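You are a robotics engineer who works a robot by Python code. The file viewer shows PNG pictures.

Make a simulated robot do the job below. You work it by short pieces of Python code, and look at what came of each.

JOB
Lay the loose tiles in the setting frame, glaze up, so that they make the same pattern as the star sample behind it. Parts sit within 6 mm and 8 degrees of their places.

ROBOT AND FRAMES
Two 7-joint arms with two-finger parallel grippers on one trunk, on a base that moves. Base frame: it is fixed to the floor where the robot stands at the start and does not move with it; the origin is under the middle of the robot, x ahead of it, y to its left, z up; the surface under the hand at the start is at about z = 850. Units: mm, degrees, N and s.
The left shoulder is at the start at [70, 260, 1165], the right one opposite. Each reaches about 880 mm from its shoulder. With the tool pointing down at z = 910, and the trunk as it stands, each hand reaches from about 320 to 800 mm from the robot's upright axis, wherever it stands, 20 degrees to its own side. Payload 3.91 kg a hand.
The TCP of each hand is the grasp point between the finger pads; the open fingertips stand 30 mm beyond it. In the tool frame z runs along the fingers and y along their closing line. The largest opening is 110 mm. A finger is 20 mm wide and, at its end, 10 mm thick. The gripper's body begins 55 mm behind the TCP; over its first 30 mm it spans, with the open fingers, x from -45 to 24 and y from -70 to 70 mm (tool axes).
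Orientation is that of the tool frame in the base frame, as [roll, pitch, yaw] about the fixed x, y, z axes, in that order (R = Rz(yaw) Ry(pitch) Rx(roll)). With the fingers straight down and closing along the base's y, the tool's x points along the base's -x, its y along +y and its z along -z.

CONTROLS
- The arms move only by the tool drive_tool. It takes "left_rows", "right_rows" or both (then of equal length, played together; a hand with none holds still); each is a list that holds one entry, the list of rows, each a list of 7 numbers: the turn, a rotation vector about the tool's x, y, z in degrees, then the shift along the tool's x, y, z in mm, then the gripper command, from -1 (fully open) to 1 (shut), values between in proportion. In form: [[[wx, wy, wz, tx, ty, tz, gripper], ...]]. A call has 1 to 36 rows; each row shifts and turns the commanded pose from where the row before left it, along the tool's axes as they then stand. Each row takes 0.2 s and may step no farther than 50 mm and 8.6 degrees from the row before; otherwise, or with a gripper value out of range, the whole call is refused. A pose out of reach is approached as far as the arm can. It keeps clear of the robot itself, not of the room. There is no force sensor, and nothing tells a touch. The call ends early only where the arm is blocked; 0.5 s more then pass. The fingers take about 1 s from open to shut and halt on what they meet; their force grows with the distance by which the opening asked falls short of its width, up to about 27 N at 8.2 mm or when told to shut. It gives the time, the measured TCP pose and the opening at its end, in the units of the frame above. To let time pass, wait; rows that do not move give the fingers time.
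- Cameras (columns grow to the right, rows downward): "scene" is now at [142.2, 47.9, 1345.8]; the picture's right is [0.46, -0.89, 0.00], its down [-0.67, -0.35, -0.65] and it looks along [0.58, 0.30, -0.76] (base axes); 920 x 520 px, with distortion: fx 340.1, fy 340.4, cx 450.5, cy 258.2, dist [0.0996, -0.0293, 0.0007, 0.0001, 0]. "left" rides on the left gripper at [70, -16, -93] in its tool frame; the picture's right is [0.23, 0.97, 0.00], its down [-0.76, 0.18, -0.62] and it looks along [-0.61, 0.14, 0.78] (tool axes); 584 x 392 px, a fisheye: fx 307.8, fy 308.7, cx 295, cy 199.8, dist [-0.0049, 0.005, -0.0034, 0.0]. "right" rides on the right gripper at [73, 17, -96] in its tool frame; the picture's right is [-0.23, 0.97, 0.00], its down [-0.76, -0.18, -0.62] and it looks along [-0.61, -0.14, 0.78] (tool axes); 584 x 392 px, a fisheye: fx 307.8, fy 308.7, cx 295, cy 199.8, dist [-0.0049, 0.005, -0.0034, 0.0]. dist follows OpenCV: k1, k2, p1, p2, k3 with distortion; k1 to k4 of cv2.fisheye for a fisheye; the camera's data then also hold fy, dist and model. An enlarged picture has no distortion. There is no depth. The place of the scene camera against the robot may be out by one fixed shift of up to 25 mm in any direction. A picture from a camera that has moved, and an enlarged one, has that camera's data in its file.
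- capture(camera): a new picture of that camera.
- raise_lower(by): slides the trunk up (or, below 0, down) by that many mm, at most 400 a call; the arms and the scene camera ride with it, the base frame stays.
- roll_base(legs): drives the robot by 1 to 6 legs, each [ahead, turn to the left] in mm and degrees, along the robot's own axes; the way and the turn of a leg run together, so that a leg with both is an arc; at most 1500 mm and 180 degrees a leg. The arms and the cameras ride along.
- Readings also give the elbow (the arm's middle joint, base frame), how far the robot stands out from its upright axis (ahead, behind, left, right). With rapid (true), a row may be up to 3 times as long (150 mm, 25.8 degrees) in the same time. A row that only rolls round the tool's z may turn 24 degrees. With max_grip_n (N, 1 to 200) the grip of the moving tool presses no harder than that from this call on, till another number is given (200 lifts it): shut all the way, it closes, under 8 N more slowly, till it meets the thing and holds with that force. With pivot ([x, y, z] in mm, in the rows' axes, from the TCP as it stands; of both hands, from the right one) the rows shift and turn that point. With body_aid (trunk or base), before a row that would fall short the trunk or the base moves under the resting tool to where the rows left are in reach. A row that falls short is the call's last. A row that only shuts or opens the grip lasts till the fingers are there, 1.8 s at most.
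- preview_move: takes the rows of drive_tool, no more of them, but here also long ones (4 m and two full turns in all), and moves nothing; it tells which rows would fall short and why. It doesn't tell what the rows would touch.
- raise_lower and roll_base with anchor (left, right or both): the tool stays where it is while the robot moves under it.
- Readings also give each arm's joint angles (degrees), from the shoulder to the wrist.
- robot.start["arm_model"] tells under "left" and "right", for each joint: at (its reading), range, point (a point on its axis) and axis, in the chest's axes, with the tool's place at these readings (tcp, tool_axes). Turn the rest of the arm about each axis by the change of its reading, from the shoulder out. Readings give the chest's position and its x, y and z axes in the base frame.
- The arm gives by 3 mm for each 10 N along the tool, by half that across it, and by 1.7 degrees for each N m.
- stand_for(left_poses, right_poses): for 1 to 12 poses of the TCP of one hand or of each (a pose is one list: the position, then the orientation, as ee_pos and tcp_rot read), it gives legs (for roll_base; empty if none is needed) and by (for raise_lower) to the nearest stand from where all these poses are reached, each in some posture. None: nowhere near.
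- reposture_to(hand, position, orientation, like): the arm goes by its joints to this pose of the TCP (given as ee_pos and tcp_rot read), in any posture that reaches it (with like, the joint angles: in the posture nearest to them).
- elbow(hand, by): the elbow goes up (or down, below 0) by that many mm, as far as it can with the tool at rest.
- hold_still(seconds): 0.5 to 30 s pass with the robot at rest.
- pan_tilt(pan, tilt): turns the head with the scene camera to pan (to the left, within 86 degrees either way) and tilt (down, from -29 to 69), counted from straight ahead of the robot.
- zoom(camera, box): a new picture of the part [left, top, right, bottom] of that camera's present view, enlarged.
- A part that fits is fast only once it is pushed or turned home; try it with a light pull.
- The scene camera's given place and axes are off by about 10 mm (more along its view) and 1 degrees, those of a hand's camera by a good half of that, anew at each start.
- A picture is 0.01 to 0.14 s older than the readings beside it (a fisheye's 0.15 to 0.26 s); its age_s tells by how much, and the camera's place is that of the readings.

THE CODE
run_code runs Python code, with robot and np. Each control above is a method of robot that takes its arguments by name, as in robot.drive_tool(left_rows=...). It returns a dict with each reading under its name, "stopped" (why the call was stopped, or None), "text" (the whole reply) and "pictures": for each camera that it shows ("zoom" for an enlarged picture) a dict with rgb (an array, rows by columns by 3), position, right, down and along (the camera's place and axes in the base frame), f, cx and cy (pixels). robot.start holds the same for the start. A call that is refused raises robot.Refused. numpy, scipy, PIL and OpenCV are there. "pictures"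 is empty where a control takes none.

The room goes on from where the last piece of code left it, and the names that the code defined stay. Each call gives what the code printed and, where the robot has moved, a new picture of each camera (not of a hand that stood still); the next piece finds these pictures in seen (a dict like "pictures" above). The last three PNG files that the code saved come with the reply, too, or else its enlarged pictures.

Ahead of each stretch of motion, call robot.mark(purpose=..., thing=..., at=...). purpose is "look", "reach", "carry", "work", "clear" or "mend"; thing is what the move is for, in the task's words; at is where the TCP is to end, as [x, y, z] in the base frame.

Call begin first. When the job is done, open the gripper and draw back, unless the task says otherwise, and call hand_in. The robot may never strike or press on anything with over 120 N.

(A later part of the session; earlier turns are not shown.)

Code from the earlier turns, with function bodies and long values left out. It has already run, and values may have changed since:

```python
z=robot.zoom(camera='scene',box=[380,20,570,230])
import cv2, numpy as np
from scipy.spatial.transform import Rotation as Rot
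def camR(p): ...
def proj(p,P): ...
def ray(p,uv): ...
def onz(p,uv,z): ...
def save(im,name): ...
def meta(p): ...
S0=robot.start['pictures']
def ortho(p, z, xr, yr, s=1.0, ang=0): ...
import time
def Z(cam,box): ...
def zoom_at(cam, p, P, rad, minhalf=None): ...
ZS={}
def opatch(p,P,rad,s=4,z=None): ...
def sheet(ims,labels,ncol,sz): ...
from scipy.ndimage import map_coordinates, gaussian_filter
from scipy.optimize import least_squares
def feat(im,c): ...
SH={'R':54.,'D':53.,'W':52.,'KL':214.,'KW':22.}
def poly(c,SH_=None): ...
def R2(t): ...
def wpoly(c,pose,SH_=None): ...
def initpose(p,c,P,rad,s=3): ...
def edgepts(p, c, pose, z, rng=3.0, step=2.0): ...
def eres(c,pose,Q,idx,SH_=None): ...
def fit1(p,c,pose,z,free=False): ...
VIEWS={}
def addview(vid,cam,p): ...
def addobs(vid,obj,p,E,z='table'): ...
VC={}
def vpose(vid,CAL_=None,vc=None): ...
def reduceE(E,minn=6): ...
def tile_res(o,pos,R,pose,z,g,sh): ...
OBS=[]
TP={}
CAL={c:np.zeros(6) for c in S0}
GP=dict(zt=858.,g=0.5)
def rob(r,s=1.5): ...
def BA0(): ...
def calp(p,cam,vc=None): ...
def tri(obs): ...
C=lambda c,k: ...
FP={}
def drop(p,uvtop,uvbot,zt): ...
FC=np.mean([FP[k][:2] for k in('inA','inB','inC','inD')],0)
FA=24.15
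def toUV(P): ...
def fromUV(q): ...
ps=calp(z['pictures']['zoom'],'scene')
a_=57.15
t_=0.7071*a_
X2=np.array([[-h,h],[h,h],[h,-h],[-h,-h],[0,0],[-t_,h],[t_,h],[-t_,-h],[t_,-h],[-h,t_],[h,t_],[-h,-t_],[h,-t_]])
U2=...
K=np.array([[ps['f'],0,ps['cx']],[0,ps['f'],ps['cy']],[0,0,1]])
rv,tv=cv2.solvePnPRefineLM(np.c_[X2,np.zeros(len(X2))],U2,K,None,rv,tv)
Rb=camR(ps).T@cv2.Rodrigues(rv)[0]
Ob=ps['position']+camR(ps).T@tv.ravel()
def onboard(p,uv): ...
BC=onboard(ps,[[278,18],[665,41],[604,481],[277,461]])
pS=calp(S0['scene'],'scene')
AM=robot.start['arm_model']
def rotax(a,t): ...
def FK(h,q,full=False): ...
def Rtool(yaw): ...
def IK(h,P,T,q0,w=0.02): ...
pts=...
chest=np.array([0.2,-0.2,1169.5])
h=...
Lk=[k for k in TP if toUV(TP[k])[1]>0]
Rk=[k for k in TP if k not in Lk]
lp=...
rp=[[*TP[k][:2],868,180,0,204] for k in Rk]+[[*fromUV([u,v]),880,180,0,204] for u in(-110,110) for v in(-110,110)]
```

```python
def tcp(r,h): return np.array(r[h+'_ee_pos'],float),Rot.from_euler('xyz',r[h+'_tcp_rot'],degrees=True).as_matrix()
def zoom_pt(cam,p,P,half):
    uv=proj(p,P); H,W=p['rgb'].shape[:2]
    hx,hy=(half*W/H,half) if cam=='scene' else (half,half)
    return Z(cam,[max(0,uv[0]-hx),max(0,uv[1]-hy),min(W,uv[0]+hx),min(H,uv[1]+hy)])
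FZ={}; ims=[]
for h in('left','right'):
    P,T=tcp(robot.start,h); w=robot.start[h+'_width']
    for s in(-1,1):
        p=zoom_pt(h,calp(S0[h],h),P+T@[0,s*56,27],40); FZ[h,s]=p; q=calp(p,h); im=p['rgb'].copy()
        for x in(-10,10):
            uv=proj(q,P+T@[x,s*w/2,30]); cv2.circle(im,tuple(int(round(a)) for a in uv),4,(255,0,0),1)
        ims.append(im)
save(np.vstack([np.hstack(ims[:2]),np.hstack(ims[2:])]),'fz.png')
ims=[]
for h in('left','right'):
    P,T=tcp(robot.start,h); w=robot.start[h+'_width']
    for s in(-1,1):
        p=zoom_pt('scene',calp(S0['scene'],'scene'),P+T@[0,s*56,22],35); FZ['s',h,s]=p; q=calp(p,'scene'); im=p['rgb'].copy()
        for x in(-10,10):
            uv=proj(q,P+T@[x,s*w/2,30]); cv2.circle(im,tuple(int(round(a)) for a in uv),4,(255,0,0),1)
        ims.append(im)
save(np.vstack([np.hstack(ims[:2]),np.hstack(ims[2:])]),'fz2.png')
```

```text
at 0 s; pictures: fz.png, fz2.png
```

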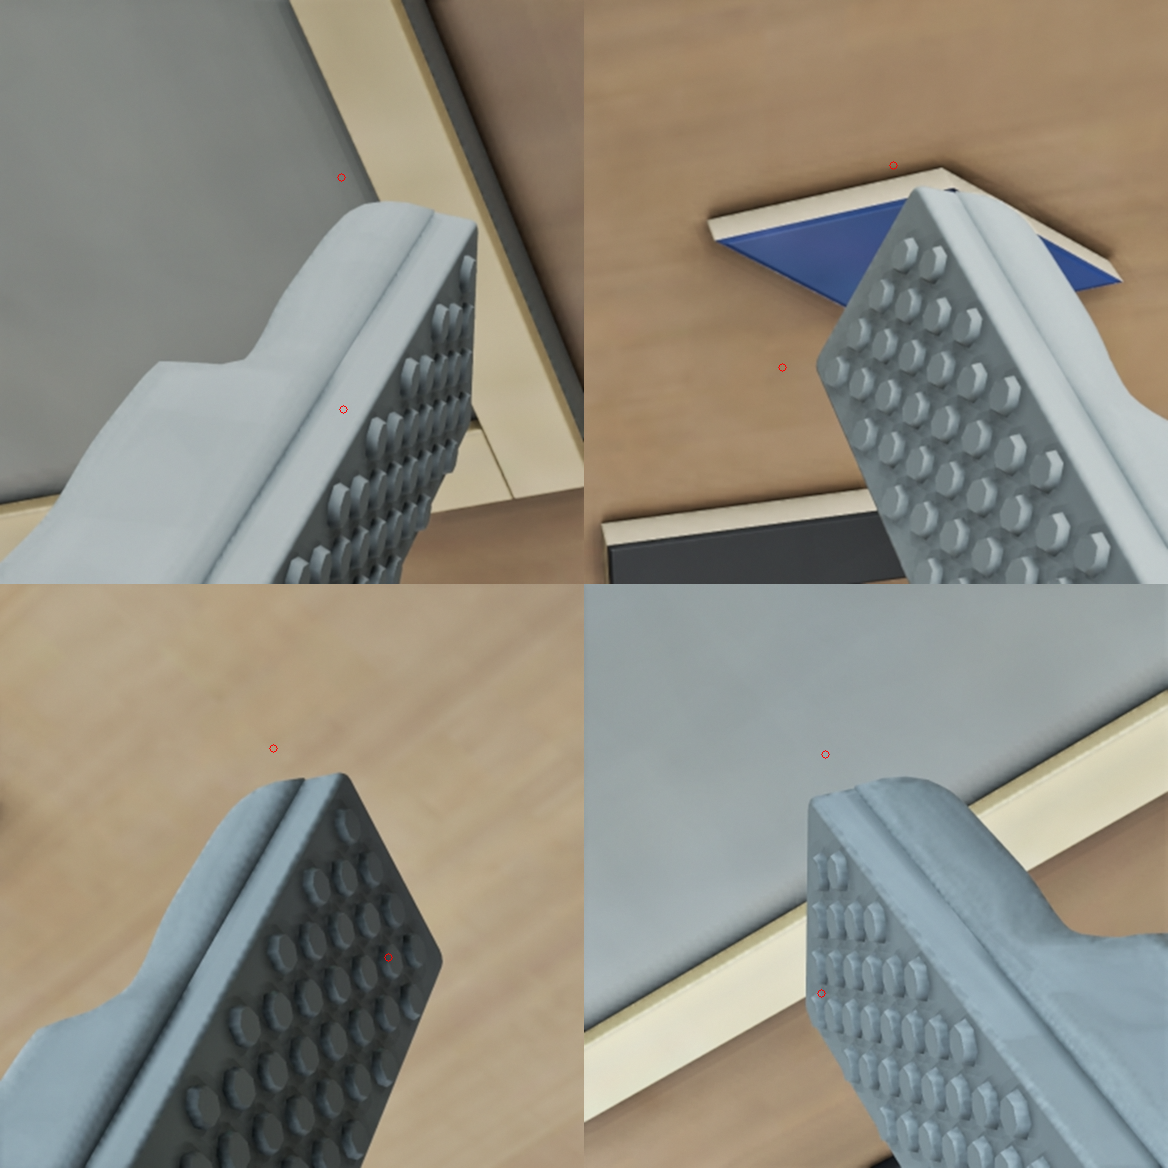

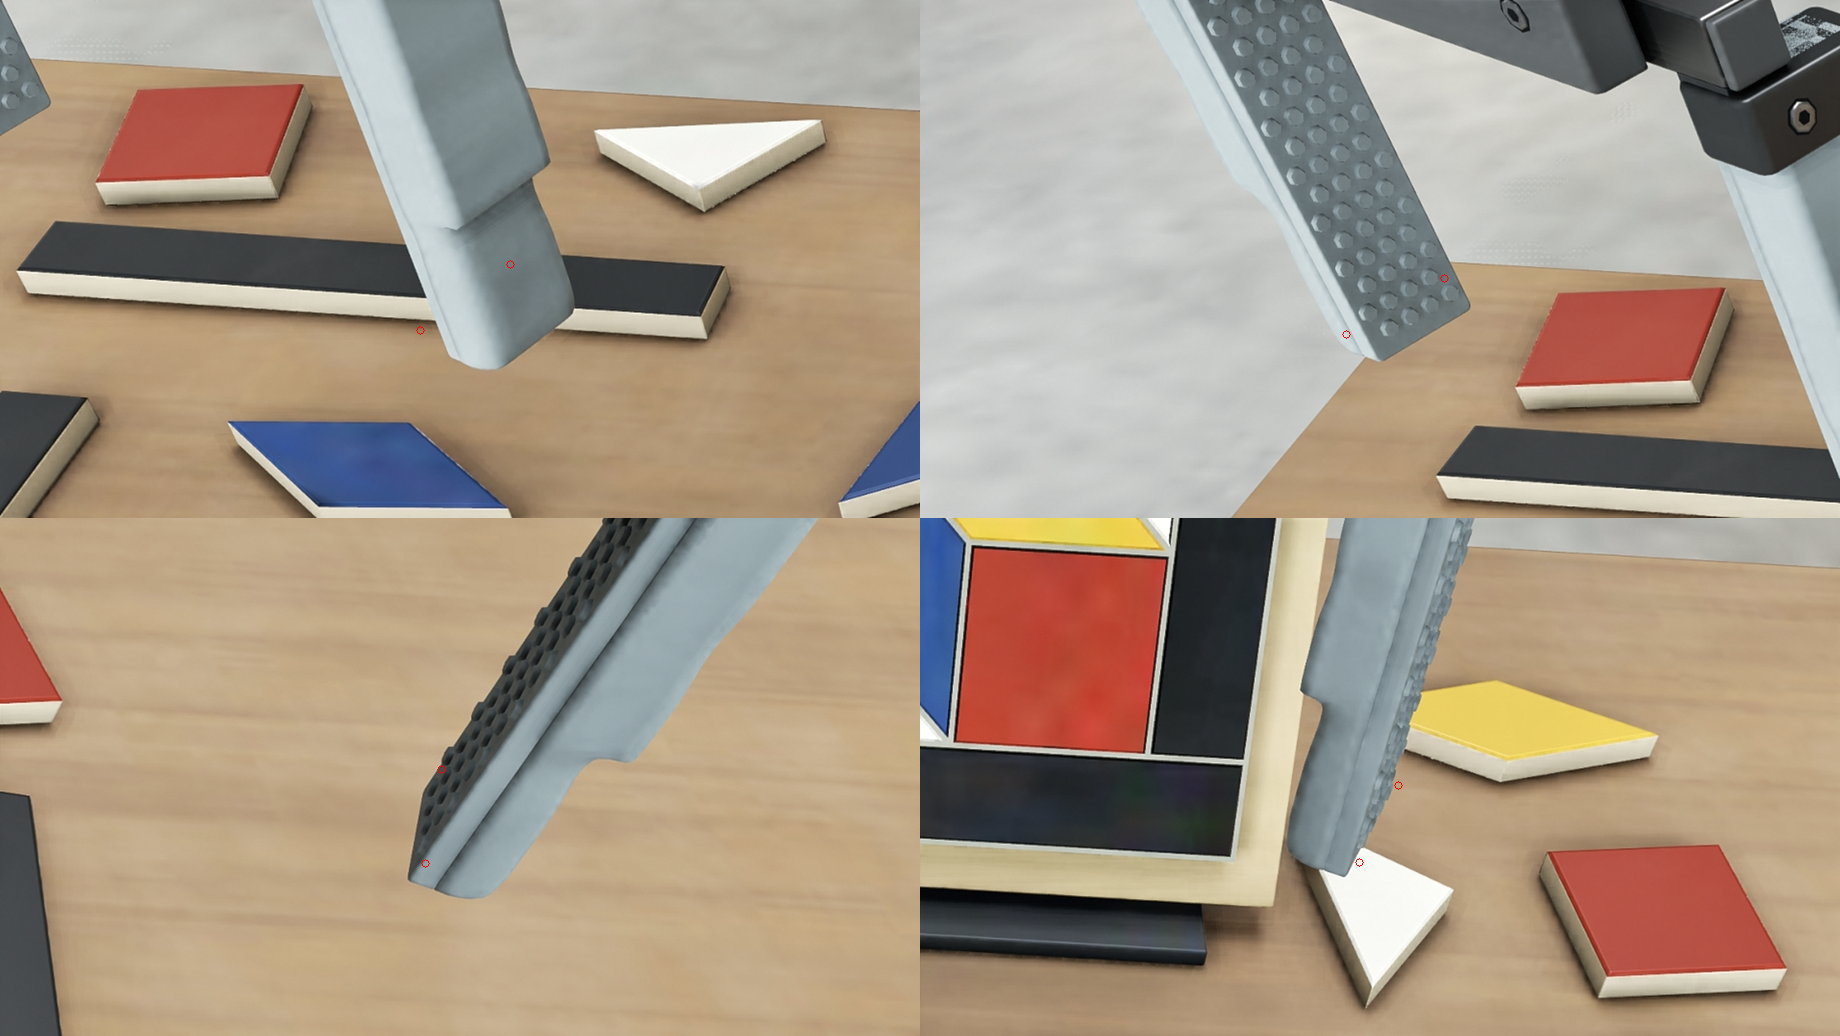

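```python
def camdir(p,uv):
    D=ray(p,uv)@np.linalg.inv(camR(p)); return D/np.linalg.norm(D,axis=1)[:,None]
FOBS=[]
def addfinger(vid,h,r,p,s,x,uv):
    P,T=tcp(r,h); FOBS.append(dict(view=vid,h=h,P=P,T=T,w=r[h+'_width'],s=s,x=x,D=camdir(p,uv)[0],own=VIEWS[vid]['cam']==h))
st=robot.start
for h,s,x,uv in [('left',-1,1,(478,221)),('left',1,1,(332,184)),('left',1,-1,(231,365)),('right',-1,1,(346,187)),('right',-1,-1,(444,376)),('right',1,1,(224,215)),('right',1,-1,(222,419))]:
    addfinger(h+'0',h,st,FZ[h,s],s,x,uv)
for h,s,x,uv in [('left',-1,1,(449,354)),('left',1,1,(461,363)),('left',1,-1,(552,307)),('right',-1,1,(407,362)),('right',-1,-1,(423,274)),('right',1,1,(426,360))]:
    addfinger('scene0',h,st,FZ['s',h,s],s,x,uv)
GP.update(fx=FC[0],fy=FC[1],fa=FA,fin=127.,fout=147.,zr=850.3,dy=0.5,wx=10.,zf=845.)
def frame_edges(gp):
    # 0-3 outer, 4-7 inner ; rim material lies to the left of a->b
    c=np.array([gp['fx'],gp['fy']]); sq=np.array([[1,1],[-1,1],[-1,-1],[1,-1]])
    O=sq*gp['fout']@R2(gp['fa']).T+c; I=sq*gp['fin']@R2(gp['fa']).T+c
    A=np.r_[O,np.roll(I,-1,0)]; B=np.r_[np.roll(O,-1,0),I]; return A,B
def frame_pts(p,rng=2.5,step=3.,inner=True):
    F=gaussian_filter(p['rgb'].astype(np.float32).mean(2),0.7); H,W=F.shape; A,B=frame_edges(GP); out=[]; ts=np.arange(-rng,rng+1e-6,0.1)
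    im=p['rgb'].astype(np.float32); CH=gaussian_filter((im[...,0]-im[...,2])/(im[...,0]+im[...,2]+8),1)
    for i in range(8 if inner else 4):
        a,b=A[i],B[i]; L=np.linalg.norm(b-a); d=(b-a)/L; n=np.array([d[1],-d[0]])
        if (p['position'][:2]-a)@n>-5: continue
        for s in np.arange(4,L-3.9,step):
            Q=a+d*s+ts[:,None]*n; uv=proj(p,np.c_[Q,np.full(len(Q),GP['zr'])])
            if uv.min()<2 or uv[:,0].max()>W-3 or uv[:,1].max()>H-3: continue
            f=map_coordinates(F,[uv[:,1],uv[:,0]],order=1)
            if f[:6].mean()<150 or f[-6:].mean()>f[:6].mean()-35 or not 0.05<CH[int(uv[2,1]),int(uv[2,0])]<0.22: continue
            g=-np.gradient(gaussian_filter(f,1.5)); j=np.argmax(g)
            if j<2 or j>len(ts)-3: continue
            den=g[j-1]-2*g[j]+g[j+1]; dj=0.5*(g[j-1]-g[j+1])/den if den<0 else 0
            out.append((i,*(uv[j]+dj*(uv[j+1]-uv[j-1])/2)))
    return np.array(out).reshape(-1,3)
def frame_res(o,pos,R,gp):
    A,B=frame_edges(gp); idx=o['idx']; d=B[idx]-A[idx]; d/=np.linalg.norm(d,axis=1)[:,None]
    a=np.c_[A[idx],np.full(len(idx),gp['zr'])]-pos; N=np.cross(a,np.c_[d,np.zeros(len(d))]); N/=np.linalg.norm(N,axis=1)[:,None]
    return (N*(o['D']@R)).sum(1)*500
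for (cam,k),p in ZS.items():
    if k[0]=='F':
        E=reduceE(frame_pts(calp(p,cam)),8)
        if len(E): addobs(cam+'0','F',p,E)
TZ={k:'zt' for k in TP}
def BA(verbose=True,sv=(0.3,0.08)):
    ks=[k for k in TP if any(o['obj']==k for o in OBS)]; cams=list(CAL); sk=list(SH); gk=list(GP); vs=list(VIEWS)
    x0=np.r_[np.concatenate([CAL[c] for c in cams]),[GP[k] for k in gk],[SH[s] for s in sk],np.concatenate([TP[k] for k in ks]),np.concatenate([VC.get(v,np.zeros(6)) for v in vs])]
    n1=18+len(gk);n2=n1+5;n3=n2+3*len(ks)
    def un(x):
        return {c:x[6*i:6*i+6] for i,c in enumerate(cams)},dict(zip(gk,x[18:n1])),dict(zip(sk,x[n1:n2])),{k:x[n2+3*i:n2+3+3*i] for i,k in enumerate(ks)},{v:x[n3+6*i:n3+6*i+6] for i,v in enumerate(vs)}
    def f(x,parts=False):
        cal,gp,sh,tp,vc=un(x); vp={v:vpose(v,cal,vc[v]) for v in vs}; r=[]
        for o in OBS:
            if o['obj']=='F': r.append(rob(frame_res(o,*vp[o['view']],gp)/0.25))
            else: r.append(rob(tile_res(o,*vp[o['view']],tp[o['obj']],gp['zt'] if TZ[o['obj']]=='zt' else gp['zf']+9,gp['g'],sh)/0.15))
        for o in FOBS:
            pos,R=vpose(o['view'],cal) if o['own'] else vp[o['view']]
            X=o['P']+o['T']@[o['x']*gp['wx'],o['s']*(o['w']/2+gp['dy']),30]; d=X-pos; L=np.linalg.norm(d)
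            r.append(rob((d/L-o['D']@R)*(150/0.25 if o['own'] else 400/0.5)))
        for c in cams: r.append(cal[c]/([15,15,18,.7,.7,.7] if c=='scene' else [3,3,4,.4,.4,.4]))
        for v in vs: r.append(vc[v]/np.repeat(sv,3))
        r.append([(gp['dy']-0.5)/1,(gp['wx']-10)/0.5,(gp['zf']-gp['zt']-3)/0.5])
        return r if parts else np.concatenate(r)
    # sparsity
    from scipy.sparse import lil_matrix
    parts=f(x0,True); S=np.zeros((sum(len(a) for a in parts),len(x0)),bool); i0=0
    for j,a in enumerate(parts):
        sl=slice(i0,i0+len(a)); i0+=len(a)
        if j<len(OBS)+len(FOBS):
            o=(OBS+FOBS)[j]; S[sl,:n2]=1; iv=vs.index(o['view']); S[sl,n3+6*iv:n3+6*iv+6]=1
            if o.get('obj') in ks: ik=ks.index(o['obj']); S[sl,n2+3*ik:n2+3*ik+3]=1
        elif len(OBS)+len(FOBS)+3<=j<len(parts)-1:
            iv=j-len(OBS)-len(FOBS)-3; S[sl,n3+6*iv:n3+6*iv+6]=1
        else: S[sl,:n2]=1
    groups=[[i] for i in range(n2)]+[list(range(n2+i,n3,3)) for i in range(3)]+[list(range(n3+i,len(x0),6)) for i in range(6)]
    def jac(x):
        f0=f(x); J=np.zeros((len(f0),len(x)))
        for g in groups:
            xx=x.copy(); xx[g]+=1e-5; d=(f(xx)-f0)/1e-5; J[:,g]=S[:,g]*d[:,None]
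        return J
    r=least_squares(f,x0,jac=jac,max_nfev=25,x_scale='jac',ftol=1e-5); cal,gp,sh,tp,vc=un(r.x)
    CAL.update(cal);GP.update(gp);SH.update(sh);TP.update(tp);VC.update(vc)
    global FC,FA,BAparts
    FC=np.array([GP['fx'],GP['fy']]);FA=GP['fa']; BAparts=f(r.x,True)
    sd=np.sqrt(np.diag(np.linalg.pinv(r.jac.T@r.jac)))
    if verbose:
        print('rms',np.sqrt(np.mean(r.fun**2)).round(2),{k:(round(float(v),2),round(float(sd[18+i]),2)) for i,(k,v) in enumerate(GP.items())},{k:round(float(v),2) for k,v in SH.items()})
        for i,c in enumerate(cams): print(c,CAL[c].round(2),sd[6*i:6*i+6].round(2))
        print('worst',[(o['view'],o.get('obj','fing'),round(float(np.abs(a).max()),1)) for o,a in zip(OBS+FOBS,BAparts) if np.abs(a).max()>2.5])
t=time.time();BA();print(time.time()-t)
print({v:VC[v].round(2) for v in VC})
```

```text
rms 0.57 {'zt': (858.75, 0.8), 'g': (0.31, 0.1), 'fx': (463.05, 0.56), 'fy': (164.36, 0.24), 'fa': (24.21, 0.07), 'fin': (124.32, 0.23), 'fout': (144.27, 0.24), 'zr': (867.1, 0.82), 'dy': (0.71, 0.2), 'wx': (9.59, 0.12), 'zf': (861.75, 0.94)} {'R': 54.09, 'D': 53.23, 'W': 53.57, 'KL': 217.23, 'KW': 26.03}
scene [-17.63 -14.81  -2.65  -0.11  -1.59   1.07] [0.62 0.44 0.59 0.09 0.09 0.09]
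right [-1.76  0.83 -5.35 -0.33  0.02  0.11] [0.28 0.3  0.57 0.1  0.09 0.08]
left [ -6.22  -0.92 -17.6    0.14   0.24  -0.09] [0.36 0.28 0.6  0.09 0.09 0.08]
worst [('scene0', 'W2', 3.8)]
1.2922158241271973
{'scene0': array([0.  , 0.01, 0.  , 0.02, 0.01, 0.  ]), 'right0': array([-0.17,  0.09,  0.26,  0.  , -0.02, -0.03]), 'left0': array([-0.01,  0.15, -0.17, -0.02, -0.01, -0.01])}
at 0 s; pictures: none, as the robot has not moved
```

```python
A_=56.; TH=9.
def nominal():
    N={}
    for i in range(8):
        ph=22.5+45*i; r=A_*np.cos(np.pi/8); N[('B' if i%2==0 else 'Y')+'@%d'%int(ph)]=np.array([r*np.cos(np.radians(ph)),r*np.sin(np.radians(ph)),ph])
    for i in range(4):
        N['R@%d'%(45+90*i)]=np.r_[R2(90*i)@np.array([1,1])*A_*1.20711,0]
        N['W@%d'%(90*i)]=np.r_[R2(90*i)@[A_*1.41421,0],90*i+180]
        N['K@%d'%(90*i)]=np.r_[R2(90*i)@[A_*1.70711+14,14],90*i+90]
    return N
NOM=nominal()
SHT=dict(R=54.,D=56-2*2**.5,W=56-2*1.70711,KL=A_*3.41421+26,KW=26.)
COL={'R':(200,50,40),'B':(40,70,160),'Y':(235,200,60),'W':(250,250,250),'K':(30,30,30)}
def drawlay(L,s=2):
    im=np.full((280*s,280*s,3),150,np.uint8)
    for k,p in L.items():
        V=wpoly(k[0],p,SHT); cv2.fillPoly(im,[np.round(np.stack([140-V[:,1],140-V[:,0]],-1)*s*16).astype(np.int32)],COL[k[0]],cv2.LINE_AA,4)
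    return im
gx,gy=np.meshgrid(np.linspace(-140,140,560),np.linspace(140,-140,560)); uv=proj(ps,Ob+gx[...,None]*Rb[:,0]+gy[...,None]*Rb[:,1]).astype(np.float32)
SAMPLE=cv2.remap(ps['rgb'],uv[...,0],uv[...,1],cv2.INTER_CUBIC)
save(np.hstack([drawlay(NOM),SAMPLE]),'lay.png')
def toW(q): return np.r_[fromUV(q[:2]),q[2]+FA]
def toF(p): return np.r_[toUV(p[:2]),p[2]-FA]
def Rz(a): return rotax([0,0,1],a)
def track(h,q0,poses,chest,head):
    q=np.array(q0,float); out=[]
    for P,yaw in poses:
        q,e=IK(h,Rz(-head)@(np.asarray(P)-chest),Rtool(yaw-head),q); out.append((q,e))
    return out
for head in (19,):
  for h,ks in (('left',['K2','K3','B3','Y2','B4','Y3','R2','W4','W2','K@90','K@180','B@112','Y@247','R@135','W@180']),('right',['K4','K@270','R4','R@225'])):
    q0=np.array(st[h+'_joint angles']);P0=Rz(head)@np.array(st[h+'_ee_pos'])
    for k in ks:
        p=TP[k] if k in TP else toW(NOM[k]); P=np.r_[p[:2],890]
        res=track(h,q0,[(P0+(P-P0)*s,180+head-s*(150 if h=='left' else 170)) for s in np.linspace(0.1,1,10)],chest,head)
        q,e=res[-1]; yaw=180+head-(150 if h=='left' else 170); mid=yaw-q[6] if h=='left' else yaw+q[6]
        print(h,k,toF(p).round(0),q.round(0),round(e,1),'mid yaw',round(mid))
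```

```text
left K2 [140. 529.  -2.] [-63. 146.   5.  71. -25.  40. -15.] 0.0 mid yaw 64
left K3 [114. 367.  97.] [-65. 146.  35.  89. -49.  21.  -7.] 0.0 mid yaw 56
left B3 [ 20. 437. 115.] [-51. 139.  14. 109. -37.  14.  -5.] 0.0 mid yaw 54
left Y2 [ 14. 296. 107.] [-61. 146.  39. 115. -50.   8.  14.] 0.0 mid yaw 35
left B4 [-106.  249.   92.] [-65. 146.  51. 140. -58.  -5.  38.] 6.4 mid yaw 11
left Y3 [-71. 432.  92.] [-45. 128.  16. 127. -47.   2.  -2.] 0.0 mid yaw 51
left R2 [-27. 551.  -5.] [-40. 126.   1. 106. -41.  15. -23.] 0.0 mid yaw 72
left W4 [-139.  505.  140.] [-21. 108.   0. 132. -63.  -1. -15.] 0.0 mid yaw 64
left W2 [140. 210.  78.] [-65. 146.  49. 100. -51.  13.   5.] 85.3 mid yaw 44
left K@90 [-14. 110. 180.] [-65. 146.  58. 125. -52.   5.  28.] 106.1 mid yaw 21
left K@180 [-110.  -14.  270.] [-65. 146.  64. 136. -47.   3.  41.] 197.2 mid yaw 8
left B@112 [-20.  48. 112.] [-65. 146.  60. 126. -50.   5.  31.] 151.2 mid yaw 18
left Y@247 [-20. -48. 248.] [-65. 146.  63. 127. -45.   5.  33.] 224.5 mid yaw 16
left R@135 [-68.  68.   0.] [-65. 146.  61. 132. -51.   3.  36.] 133.9 mid yaw 13
left W@180 [-79.  -0. 360.] [-65. 146.  63. 133. -48.   4.  38.] 185.2 mid yaw 11
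right K4 [  74. -223.   -8.] [ 100.   22. -112.   84.  -73.   11.  -39.] 0.0 mid yaw -10
right K@270 [  14. -110.  360.] [  99.   13. -107.   97.  -74.    7.  -17.] 0.0 mid yaw 12
right R4 [-106. -435.    3.] [ 114.   63. -127.  117.  -71.    3.  -49.] 0.0 mid yaw -20
right R@225 [-68. -68.   0.] [ 100.    9. -106.  114.  -73.    3.    4.] 0.0 mid yaw 33
at 0 s; pictures: lay.png
```

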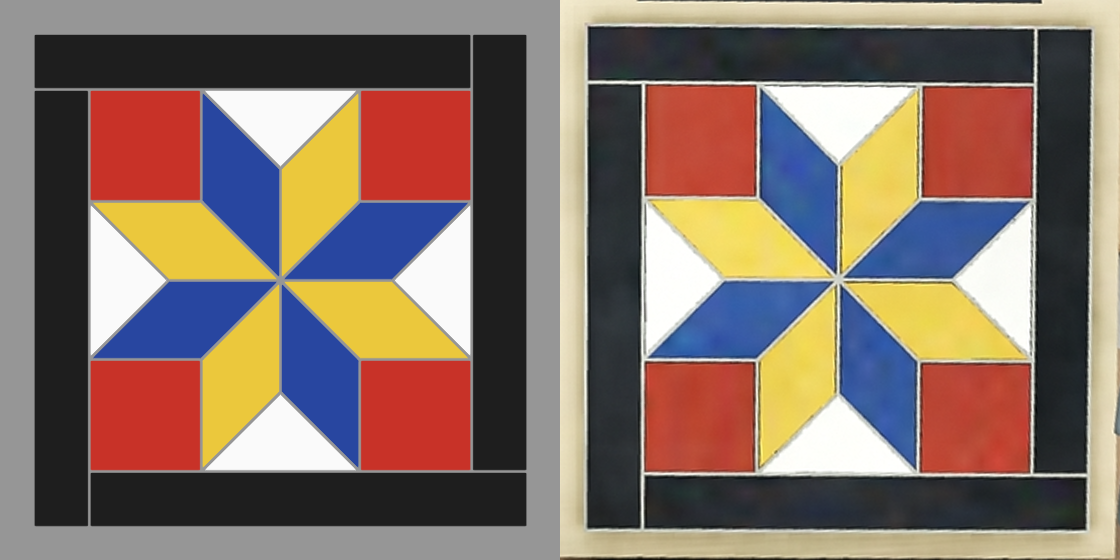

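```python
def family(h,P,yaw,chest,head,n=60,seed=0):
    rs=np.random.RandomState(seed); rg=np.array(AM[h]['range']); out=[]
    for i in range(n):
        q0=rg[:,0]+rs.rand(7)*(rg[:,1]-rg[:,0])
        q,e=IK(h,Rz(-head)@(np.asarray(P)-chest),Rtool(yaw-head),q0,0.003)
        if e<0.5: out.append((FK(h,q,True)[2][3]+[0,0,chest[2]],q))
    return sorted(out,key=lambda a:a[0][2])
np.set_printoptions(suppress=True,linewidth=200)
for k in ('K2','Y@247','B4'):
    p=TP[k] if k in TP else toW(NOM[k]); F=family('left',np.r_[p[:2],890],40,chest,19); print(k)
    for el,q in F[::max(1,len(F)//12)]: print('  ',el.round(0),q.round(0))
P,T=tcp(st,'left'); d=T.T@(np.r_[fromUV([-50,50]),950]-P)
print(robot.preview_move(left_rows=[[[0,0,0,*map(float,d),-1]]])['text'])
```

```text
K2
   [ 435.  361. 1178.] [ 93.  11. 100.  51.  83.   9.  48.]
   [ 349.  516. 1178.] [  94.   47. -103.   51.  -83.    9.  -65.]
   [ 349.  516. 1178.] [  94.   47. -103.   51.  -83.    9.  -65.]
   [ 435.  361. 1179.] [ 93.  11. 100.  52.  83.   9.  48.]
   [ 435.  361. 1186.] [ 94.  11. 104.  53.  81.  12.  46.]
   [ 435.  362. 1194.] [ 96.  11. 108.  55.  78.  15.  44.]
   [ 433.  363. 1205.] [ 98.  11. 113.  57.  74.  20.  41.]
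   [ 352.  504. 1236.] [ 109.   43. -143.   63.  -59.   29.  -47.]
   [ 425.  372. 1241.] [105.  14. 129.  64.  57.  31.  29.]
   [ 422.  375. 1248.] [106.  14. 132.  65.  53.  33.  26.]
   [ 407.  395. 1275.] [112.  18. 146.  70.  32.  39.  13.]
   [ 367.  466. 1281.] [-63. 146.   5.  71. -25.  40. -24.]
   [ 367.  466. 1281.] [-63. 146.   5.  71. -25.  40. -24.]
   [ 367.  466. 1281.] [-63. 146.   5.  71. -25.  40. -24.]
Y@247
   [ 442.  187. 1182.] [ 93.  -6. -96.  84. -83.   4.  22.]
   [ 442.  187. 1182.] [ 93.  -6. -96.  84. -83.   4.  22.]
   [ 442.  187. 1182.] [ 93.  -6. -96.  84. -83.   4.  22.]
   [ 442.  187. 1182.] [ 93.  -6. -96.  84. -83.   4.  22.]
   [ 440.  185. 1200.] [  96.   -7. -101.   86.  -78.    7.   24.]
   [ 420.  160. 1273.] [ 110.  -11. -122.   91.  -54.   19.   33.]
   [ 417.  156. 1279.] [ 111.  -12. -124.   91.  -51.   20.   35.]
   [ 415.  154. 1283.] [ 112.  -12. -125.   91.  -50.   20.   35.]
B4
   [ 382.  475. 1185.] [ 94.  39. -99. 141. -83.  -3.  32.]
   [ 382.  475. 1185.] [ 94.  39. -99. 141. -83.  -3.  32.]
   [ 382.  475. 1185.] [ 94.  39. -99. 141. -83.  -3.  32.]
   [ 382.  475. 1185.] [ 94.  39. -99. 141. -83.  -3.  32.]
   [ 382.  474. 1189.] [  95.   39. -100.  141.  -83.   -3.   32.]
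   [ 383.  471. 1207.] [  99.   38. -106.  141.  -78.   -3.   32.]
   [ 383.  466. 1225.] [ 103.   37. -111.  140.  -74.   -4.   32.]
   [ 383.  455. 1255.] [ 109.   35. -121.  140.  -66.   -5.   31.]
   [ 383.  452. 1260.] [ 110.   34. -122.  140.  -64.   -5.   31.]
left hand would fall short: row 1 (row 1: joint 2, 7 at its end (1 is at the shoulder); short by 152.0 mm and 0.0 degrees; another posture of the arm reaches the last pose; with body_aid the robot looks for a place from which the rows are in reach)
at 0 s; pictures: scene
```

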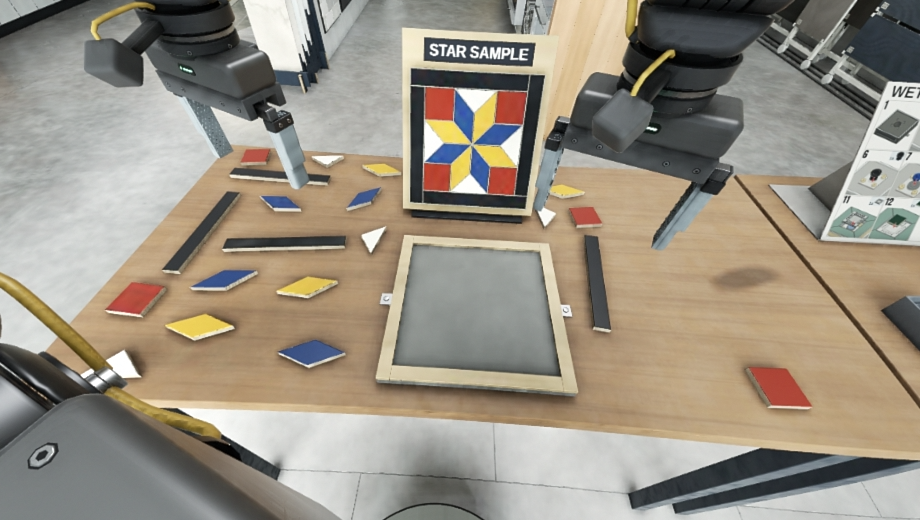

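```python
robot.mark(purpose='look',thing='room to the left of the robot',at=[364,432,1126])
r=robot.pan_tilt(pan=80,tilt=28); print(r['text'])
```

```text
time: 1.6
left_ee_pos: [362.7, 432.3, 1127.4]
left_tcp_rot: [-180.0, 0.0, 179.9]
left_width: 110.3
left_joint angles: [-7.4, 133.6, 18.5, 125.2, -66.9, 38.3, 143.6]
left_elbow: [134.9, 529.3, 1426.8]
right_ee_pos: [454.8, 45.8, 1140.6]
right_tcp_rot: [-180.0, 0.0, 180.0]
right_width: 109.9
right_joint angles: [136.0, -7.3, -109.4, 87.7, -65.2, 46.5, -172.4]
right_elbow: [334.4, -180.6, 1425.3]
trunk travel left (down, up): [-675.0, 265.0]
robot x, y, heading: [2.9, 1.3, 0.4]
stands out: [502.0, 284.0, 611.0, 324.0]
chest position: [0.2, -0.2, 1169.5]
chest axes: [[1.0, 0.0, -0.0002], [0.0, 1.0, -0.0003], [0.0002, 0.0003, 1.0]]
head pan, tilt: [80.0, 28.0]
at 2 s; pictures: scene
```

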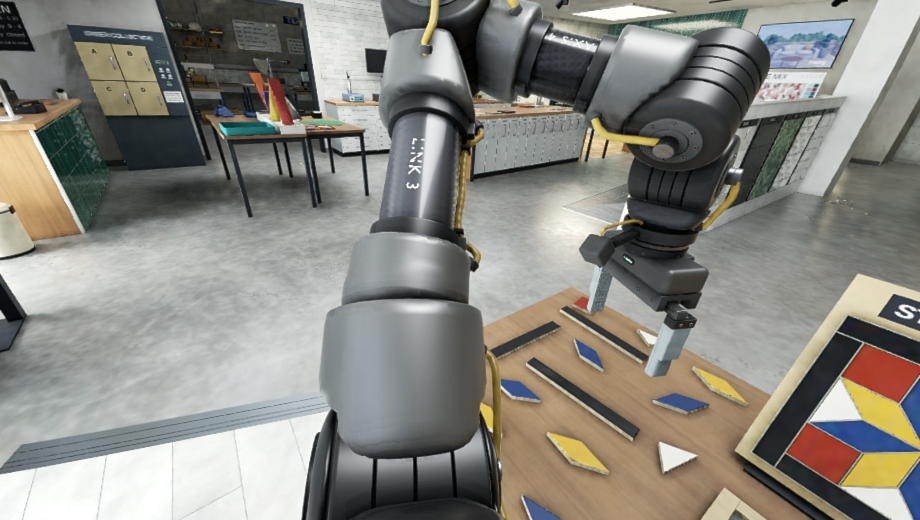

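```python
robot.mark(purpose='reach',thing='black border tile',at=[float(TP['K4'][0]),float(TP['K4'][1]),930.])
r=robot.roll_base(legs=[[0,23]]); print(r['text'])
r=robot.pan_tilt(pan=8,tilt=52); print(r['text']); LAST=r
```

```text
time: 3.4
left_ee_pos: [168.9, 539.0, 1127.3]
left_tcp_rot: [179.9, 0.0, -157.2]
left_width: 110.3
left_joint angles: [-7.3, 133.5, 18.4, 125.3, -66.9, 38.3, 143.6]
left_elbow: [-83.3, 535.8, 1426.7]
right_ee_pos: [404.0, 217.3, 1140.3]
right_tcp_rot: [180.0, 0.0, -157.2]
right_width: 109.9
right_joint angles: [135.9, -7.3, -109.4, 87.8, -65.2, 46.4, -172.4]
right_elbow: [381.4, -39.6, 1424.6]
trunk travel left (down, up): [-675.0, 265.0]
robot x, y, heading: [1.0, 0.2, 22.8]
stands out: [503.0, 284.0, 610.0, 324.0]
chest position: [1.4, -0.3, 1168.7]
chest axes: [[0.9219, 0.3875, -0.0005], [-0.3875, 0.9219, 0.0007], [0.0008, -0.0004, 1.0]]
head pan, tilt: [80.0, 28.0]
time: 5.2
left_ee_pos: [169.2, 538.9, 1130.0]
left_tcp_rot: [179.9, 0.0, -157.2]
left_width: 110.3
left_joint angles: [-7.2, 133.8, 18.5, 124.9, -67.1, 38.7, 143.4]
left_elbow: [-81.6, 538.7, 1427.2]
right_ee_pos: [400.6, 218.1, 1143.3]
right_tcp_rot: [180.0, 0.0, -157.2]
right_width: 109.9
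right_joint angles: [136.3, -7.3, -109.4, 87.6, -65.3, 46.8, -172.7]
right_elbow: [377.1, -39.8, 1428.0]
trunk travel left (down, up): [-675.0, 265.0]
robot x, y, heading: [1.0, 0.2, 22.8]
stands out: [502.0, 284.0, 610.0, 323.0]
chest position: [-0.1, 0.9, 1169.4]
chest axes: [[0.9221, 0.3869, -0.0001], [-0.3869, 0.9221, -0.0003], [0.0, 0.0003, 1.0]]
head pan, tilt: [8.0, 52.0]
at 5 s; pictures: scene, right, left
```

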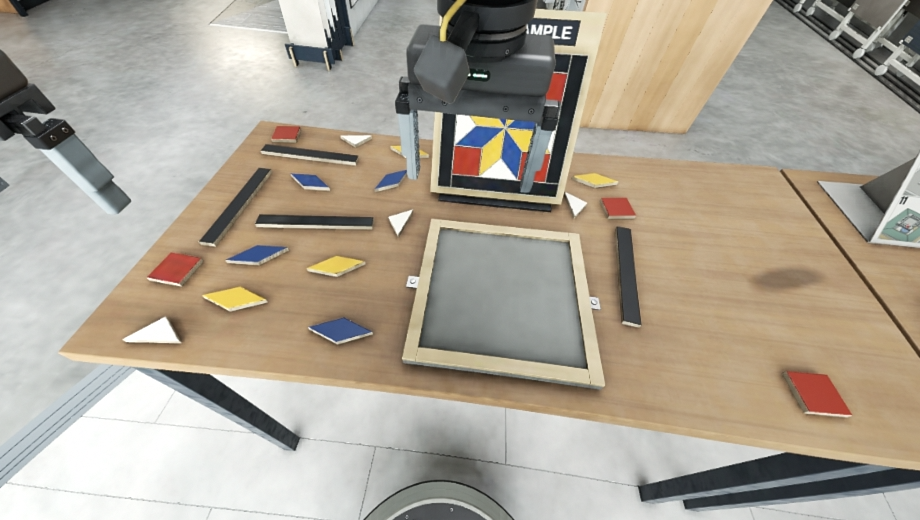

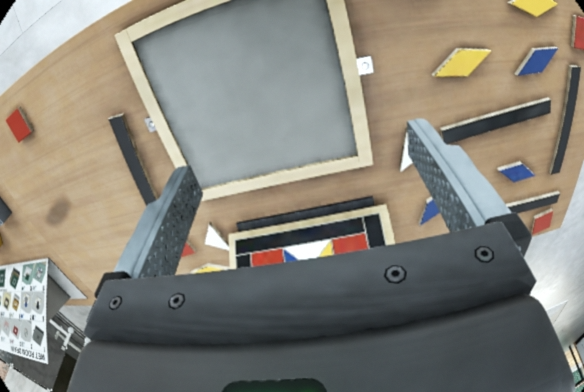

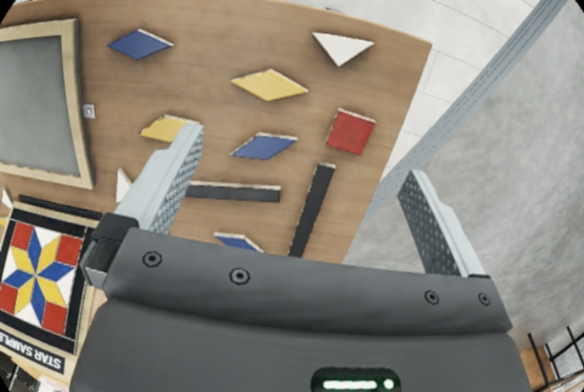

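```python
import inspect
def vis_frac(p,P):
    uv=proj(p,P); H,W=p['rgb'].shape[:2]; return ((uv[...,0]>3)&(uv[...,0]<W-3)&(uv[...,1]>3)&(uv[...,1]<H-3))
def zoom_pts(cam,p,P,pad=6):
    uv=proj(p,P); H,W=p['rgb'].shape[:2]
    lo=np.maximum(uv.min(0)-pad,0);hi=np.minimum(uv.max(0)+pad,[W,H])
    if (hi-lo).min()<12: return None
    return Z(cam,[lo[0],lo[1],hi[0],hi[1]])
def ztop(k): return GP['zt'] if TZ[k]=='zt' else GP['zf']+TH
def outline(c,pose,z,grow=0,n=6):
    V=wpoly(c,pose); m=V.mean(0); V=V+(V-m)/np.linalg.norm(V-m,axis=1)[:,None]*grow
    Q=np.concatenate([V[i]+(V[(i+1)%len(V)]-V[i])*np.linspace(0,1,n,endpoint=False)[:,None] for i in range(len(V))]); return np.c_[Q,np.full(len(Q),z)]
def fit2(p,c,pose,z,rngs=(4,3,2.2)):
    pose=np.array(pose,float); p0=pose.copy()
    for rng in rngs:
        E=edgepts(p,c,pose,z,rng)
        if len(E)<8: return pose,np.zeros((0,3)),9
        Q=onz(p,E[:,1:],z); idx=E[:,0].astype(int)
        r=least_squares(lambda x:np.r_[eres(c,x,Q,idx),3e-2*(x-p0)],pose,loss='cauchy',f_scale=0.5 if rng>2.5 else 0.25); pose=r.x
    e=np.abs(r.fun[:len(E)]); return pose,E[e<0.9],np.median(e)
DBG={}
def observe(cam,vid,full,objs,frame=(),rngs=(4,3,2.2),vc=None):
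    addview(vid,cam,full); pf=calp(full,cam,vc); out={}
    for k in objs:
        zp=zoom_pts(cam,pf,outline(k[0],TP[k],ztop(k),10))
        if zp is None: continue
        pose,E,e=fit2(calp(zp,cam,vc),k[0],TP[k],ztop(k),rngs); E2=reduceE(E); DBG[vid,k]=(zp,E,pose)
        out[k]=((pose-TP[k]).round(1).tolist(),len(E2)//2,round(float(e),2))
        if len(E2)>=4 and e<0.5: addobs(vid,k,zp,E2)
    for (su,sv) in frame:
        c=fromUV(np.array([su,sv])*110); P=np.c_[c+np.array([[1,1],[1,-1],[-1,1],[-1,-1]])*50@R2(FA).T,np.full(4,GP['zr'])]
        zp=zoom_pts(cam,pf,P,0)
        if zp is None: continue
        E=reduceE(frame_pts(calp(zp,cam,vc),rng=rngs[0]),8); out['F',su,sv]=len(E)//2
        if len(E): addobs(vid,'F',zp,E)
    return out
CORN=[(1,1),(1,-1),(-1,1),(-1,-1)]
print(observe('right','right1',seen['right'],['Y2','B3','K3','K2','B2','R4','W3'],CORN,rngs=(6,4,2.5)))
print(observe('left','left1',seen['left'],['B4','Y3','W4','R2','B3','K2'],[(1,1),(-1,1)],rngs=(6,4,2.5)))
BA(); print({v:VC[v].round(2) for v in VC})
im=seen['scene']['rgb'].copy(); pf=calp(seen['scene'],'scene')
for k in TP: cv2.polylines(im,[np.round(proj(pf,outline(k[0],TP[k],GP['zt']))*16).astype(np.int32)],True,(0,255,0),1,cv2.LINE_AA,4)
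save(im,'s.png')
```

```text
{'Y2': ([0.2, -1.8, -0.0], 4, 0.06), 'B3': ([0.4, -1.8, -0.2], 4, 0.06), 'K3': ([0.0, -2.0, -0.1], 4, 0.09), 'K2': ([0.3, -2.1, 0.0], 4, 0.18), 'B2': ([0.0, -1.8, -0.1], 4, 0.03), 'R4': ([-1.3, 1.6, -0.1], 4, 0.09), 'W3': ([-1.3, -0.6, -0.1], 3, 0.02), ('F', 1, 1): 2, ('F', 1, -1): 2, ('F', -1, 1): 1, ('F', -1, -1): 2}
{'B4': ([-0.2, -2.0, -0.3], 4, 0.15), 'Y3': ([0.0, 0.0, 0.0], 0, 9.0), 'W4': ([0.6, 2.2, -0.1], 2, 0.01), 'R2': ([-0.1, -1.1, -0.2], 4, 0.09), 'B3': ([0.2, -1.3, -0.1], 4, 0.06), 'K2': ([-0.0, -1.3, -0.1], 3, 0.09), ('F', 1, 1): 2, ('F', -1, 1): 2}
rms 0.69 {'zt': (859.04, 0.7), 'g': (0.26, 0.08), 'fx': (462.86, 0.5), 'fy': (164.2, 0.22), 'fa': (24.23, 0.05), 'fin': (124.29, 0.18), 'fout': (144.1, 0.2), 'zr': (867.49, 0.74), 'dy': (0.81, 0.2), 'wx': (9.6, 0.12), 'zf': (862.04, 0.86)} {'R': 54.09, 'D': 53.22, 'W': 53.55, 'KL': 217.23, 'KW': 26.05}
scene [-17.27 -14.55  -2.66  -0.12  -1.57   1.09] [0.54 0.4  0.56 0.08 0.09 0.09]
right [-1.54  1.11 -5.93 -0.37  0.05  0.16] [0.22 0.22 0.53 0.07 0.06 0.06]
left [ -6.57  -1.08 -17.47   0.17   0.13  -0.07] [0.31 0.24 0.56 0.07 0.07 0.06]
worst [('scene0', 'W2', 3.8), ('scene0', 'W4', 5.0), ('left0', 'fing', 2.7)]
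{'scene0': array([0.  , 0.01, 0.  , 0.02, 0.01, 0.  ]), 'right0': array([-0.06, -0.1 , -0.25, -0.02,  0.02, -0.02]), 'left0': array([-0.27,  0.01,  0.08,  0.05, -0.02,  0.04]), 'right1': array([-0.02,  0.49,  0.77, -0.02,  0.03, -0.04]), 'left1': array([ 0.23,  0.03, -0.41, -0.02, -0.01, -0.04])}
at 5 s; pictures: s.png
```

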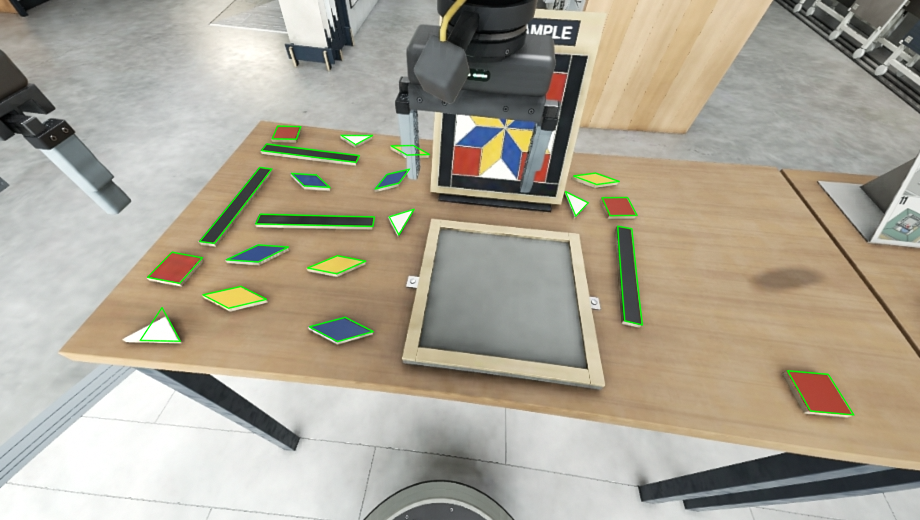

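```python
def feat(im,c):
    f=im.astype(np.float32); R,G,B=f[...,0],f[...,1],f[...,2]
    if c=='R': return ((R-G)/(R+G+8)-0.12)/0.30
    if c=='Y': return ((G-B)/(G+B+8)-0.08)/0.22
    if c=='B': return ((B-R)/(B+R+8)+0.2)/0.55
    if c=='W': return (B-140)/85
    if c=='K': return (170-R)/95
OBS=[o for o in OBS if o['obj']!='W4']
zp=zoom_at('left',calp(seen['left'],'left'),np.r_[TP['W4'][:2],859],75)
TP['W4']=initpose(calp(zp,'left'),'W',np.r_[TP['W4'][:2],GP['zt']],70,2)
print(observe('left','left1',seen['left'],['W4','Y3'])); BA(False); print(toF(TP['W4']))
def trap(t,r=0.3):
    t=np.clip(t,0,1); # smooth trapezoid 0..1
    def F(x): return np.where(x<r,x/2-r/(2*np.pi)*np.sin(np.pi*np.minimum(x,r)/r),x-r/2)
    return np.where(t<=0.5,F(t),(1-r)-F(1-t))/(1-r)
def gcmd(w): return float(np.clip(1-w/55,-1,1))
def rows_from(P0,T0,poses):
    rows=[];P=np.array(P0,float);T=T0
    for (Q,U,g) in poses:
        w=np.degrees(Rot.from_matrix(T.T@U).as_rotvec()); d=T.T@(Q-P)
        rows.append([*map(float,w),*map(float,d),float(g)]); P,T=Q,U
    return rows
def yawof(T): return np.degrees(np.arctan2(T[1,0],T[0,0]))
def wrap(a,m=360): return (a+m/2)%m-m/2
def arc(P0,y0,P1,y1,zc,g0,g1,up=0,down=0,vmax=42,wmax=8.2,nmin=5):
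    # flowing move: 'up' rows mainly vertical at the start, 'down' rows mainly vertical at the end
    P0=np.array(P0,float);P1=np.array(P1,float)
    for N in range(max(nmin,up+down+2),80):
        n=np.arange(N+1); s=trap((n-up)/(N-up-down),0.3); sy=trap((n-up)/(N-up-down),0.2)
        if zc is None: zz=P0[2]+(P1[2]-P0[2])*trap(n/N,0.4)
        else:
            nu=min(up+3.,N/2); nd=min(down+4.,N/2)
            zz=zc+(P0[2]-zc)*(1-trap(n/nu,0.4))+(P1[2]-zc)*trap((n-(N-nd))/nd,0.45)
        Q=np.c_[P0[:2]+s[:,None]*(P1-P0)[:2],zz]; Y=y0+(y1-y0)*sy
        if np.linalg.norm(np.diff(Q,axis=0),axis=1).max()<=vmax and np.abs(np.diff(Y)).max()<=wmax: break
    G=g0+(g1-g0)*np.clip(s*2,0,1)
    return [(Q[i],Rtool(Y[i]),G[i]) for i in range(1,N+1)]
LOG=[]
def state(r,h):
    P,T=tcp(r,h); return f"{h} pos {P.round(1)} rot {r[h+'_tcp_rot']} w {r[h+'_width']} q {r[h+'_joint angles']} t {r['time']} stopped {r['stopped']}"
def drive(h,poses,frm=None,preview=True,**kw):
    global LAST
    P0,T0=frm if frm is not None else tcp(LAST,h)
    rows=rows_from(P0,T0,poses)
    if preview:
        pv=robot.preview_move(**{h+'_rows':[rows]})['text']
        if 'short' in pv.split('\n')[0] and 'would fall short' in pv: print('PREVIEW',pv); return None
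    r=robot.drive_tool(**{h+'_rows':[rows]},**kw); LAST=r
    P,T=tcp(r,h); e=P-poses[-1][0]; er=np.degrees(Rot.from_matrix(T@poses[-1][1].T).as_rotvec())
    LOG.append(dict(h=h,frm=(P0,T0),to=poses[-1],got=(P,T),r={k:v for k,v in r.items() if k!='pictures'}))
    print(len(rows),'rows;',state(r,h),'err',e.round(1),er.round(2)); return r
P0,T0=tcp(LAST,'right'); k='K4'
tgt=np.r_[TP[k][:2],GP['zt']+30+28]
poses=arc(P0,yawof(T0)%360,tgt,TP[k][2],None,-1,gcmd(44),down=1)
print(len(poses)); print(robot.preview_move(right_rows=[rows_from(P0,T0,poses)])['text'])
```

```text
{'W4': ([0.3, 0.4, -0.1], 3, 0.41), 'Y3': ([-0.2, -0.3, 0.2], 2, 0.02)}
[-136.79491449  507.73288593    4.87813421]
30
every row is in reach
at 5 s; pictures: scene, 099_zoom.png, 100_zoom.png, 101_zoom.png
```

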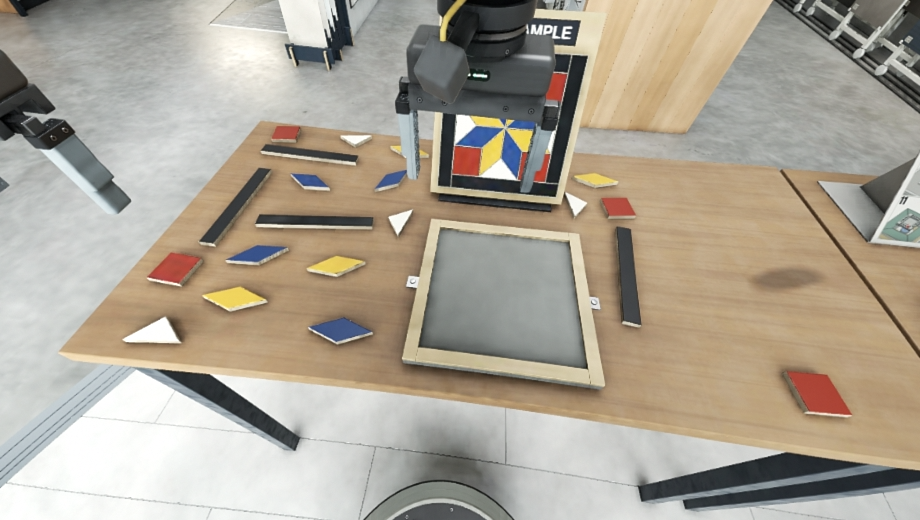

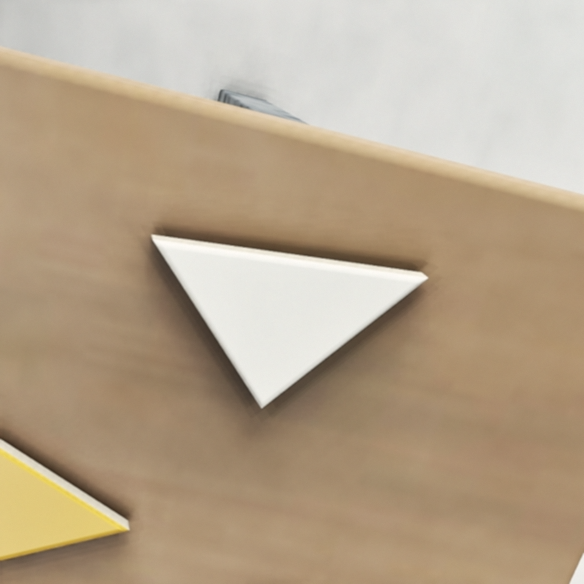

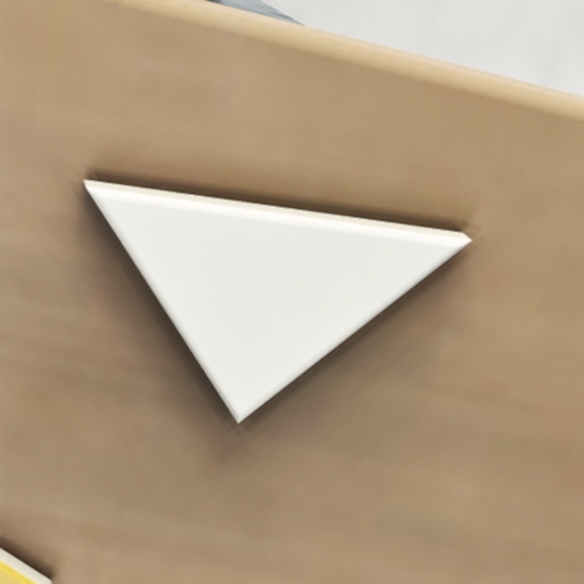

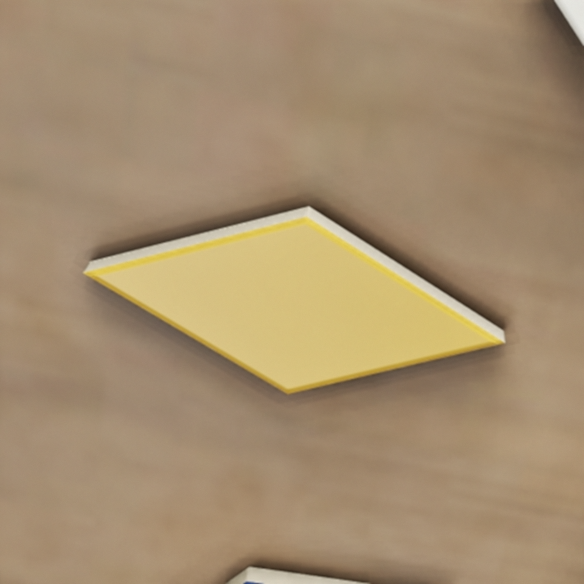

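```python
OBS=[o for o in OBS if o['obj'][0]!='W' or o['view']=='scene0' or o['obj']=='W4']
robot.mark(purpose='reach',thing='black border tile',at=[float(x) for x in tgt])
r=drive('right',poses,preview=False); print(r['text'])
```

```text
30 rows; right pos [622.5  -8.  912.5] rot [-179.7, -0.2, 16.6] w 44.0 q [105.9, 27.5, -118.1, 90.8, -69.0, 13.7, -21.4] t 12.0 stopped None err [ 1.1  0.4 -4.5] [ 0.34 -0.11 -0.01]
time: 12.0
left_ee_pos: [169.1, 538.5, 1129.8]
left_tcp_rot: [179.9, 0.0, -157.2]
left_width: 110.3
left_joint angles: [-7.1, 133.7, 18.5, 125.1, -67.1, 38.7, 143.5]
left_elbow: [-82.3, 537.7, 1428.1]
right_ee_pos: [622.5, -8.0, 912.5]
right_tcp_rot: [-179.7, -0.2, 16.6]
right_width: 44.0
right_joint angles: [105.9, 27.5, -118.1, 90.8, -69.0, 13.7, -21.4]
right_elbow: [533.6, -218.8, 1247.6]
right joints allow a turn about the tool's z of: [190.0, -160.0]
trunk travel left (down, up): [-675.0, 265.0]
robot x, y, heading: [1.0, 0.2, 22.8]
stands out: [669.0, 284.0, 610.0, 491.0]
chest position: [0.1, 0.6, 1169.6]
chest axes: [[0.9221, 0.3869, -0.0003], [-0.3869, 0.9221, 0.0], [0.0003, 0.0001, 1.0]]
head pan, tilt: [8.0, 52.0]
at 12 s; pictures: scene, right
```

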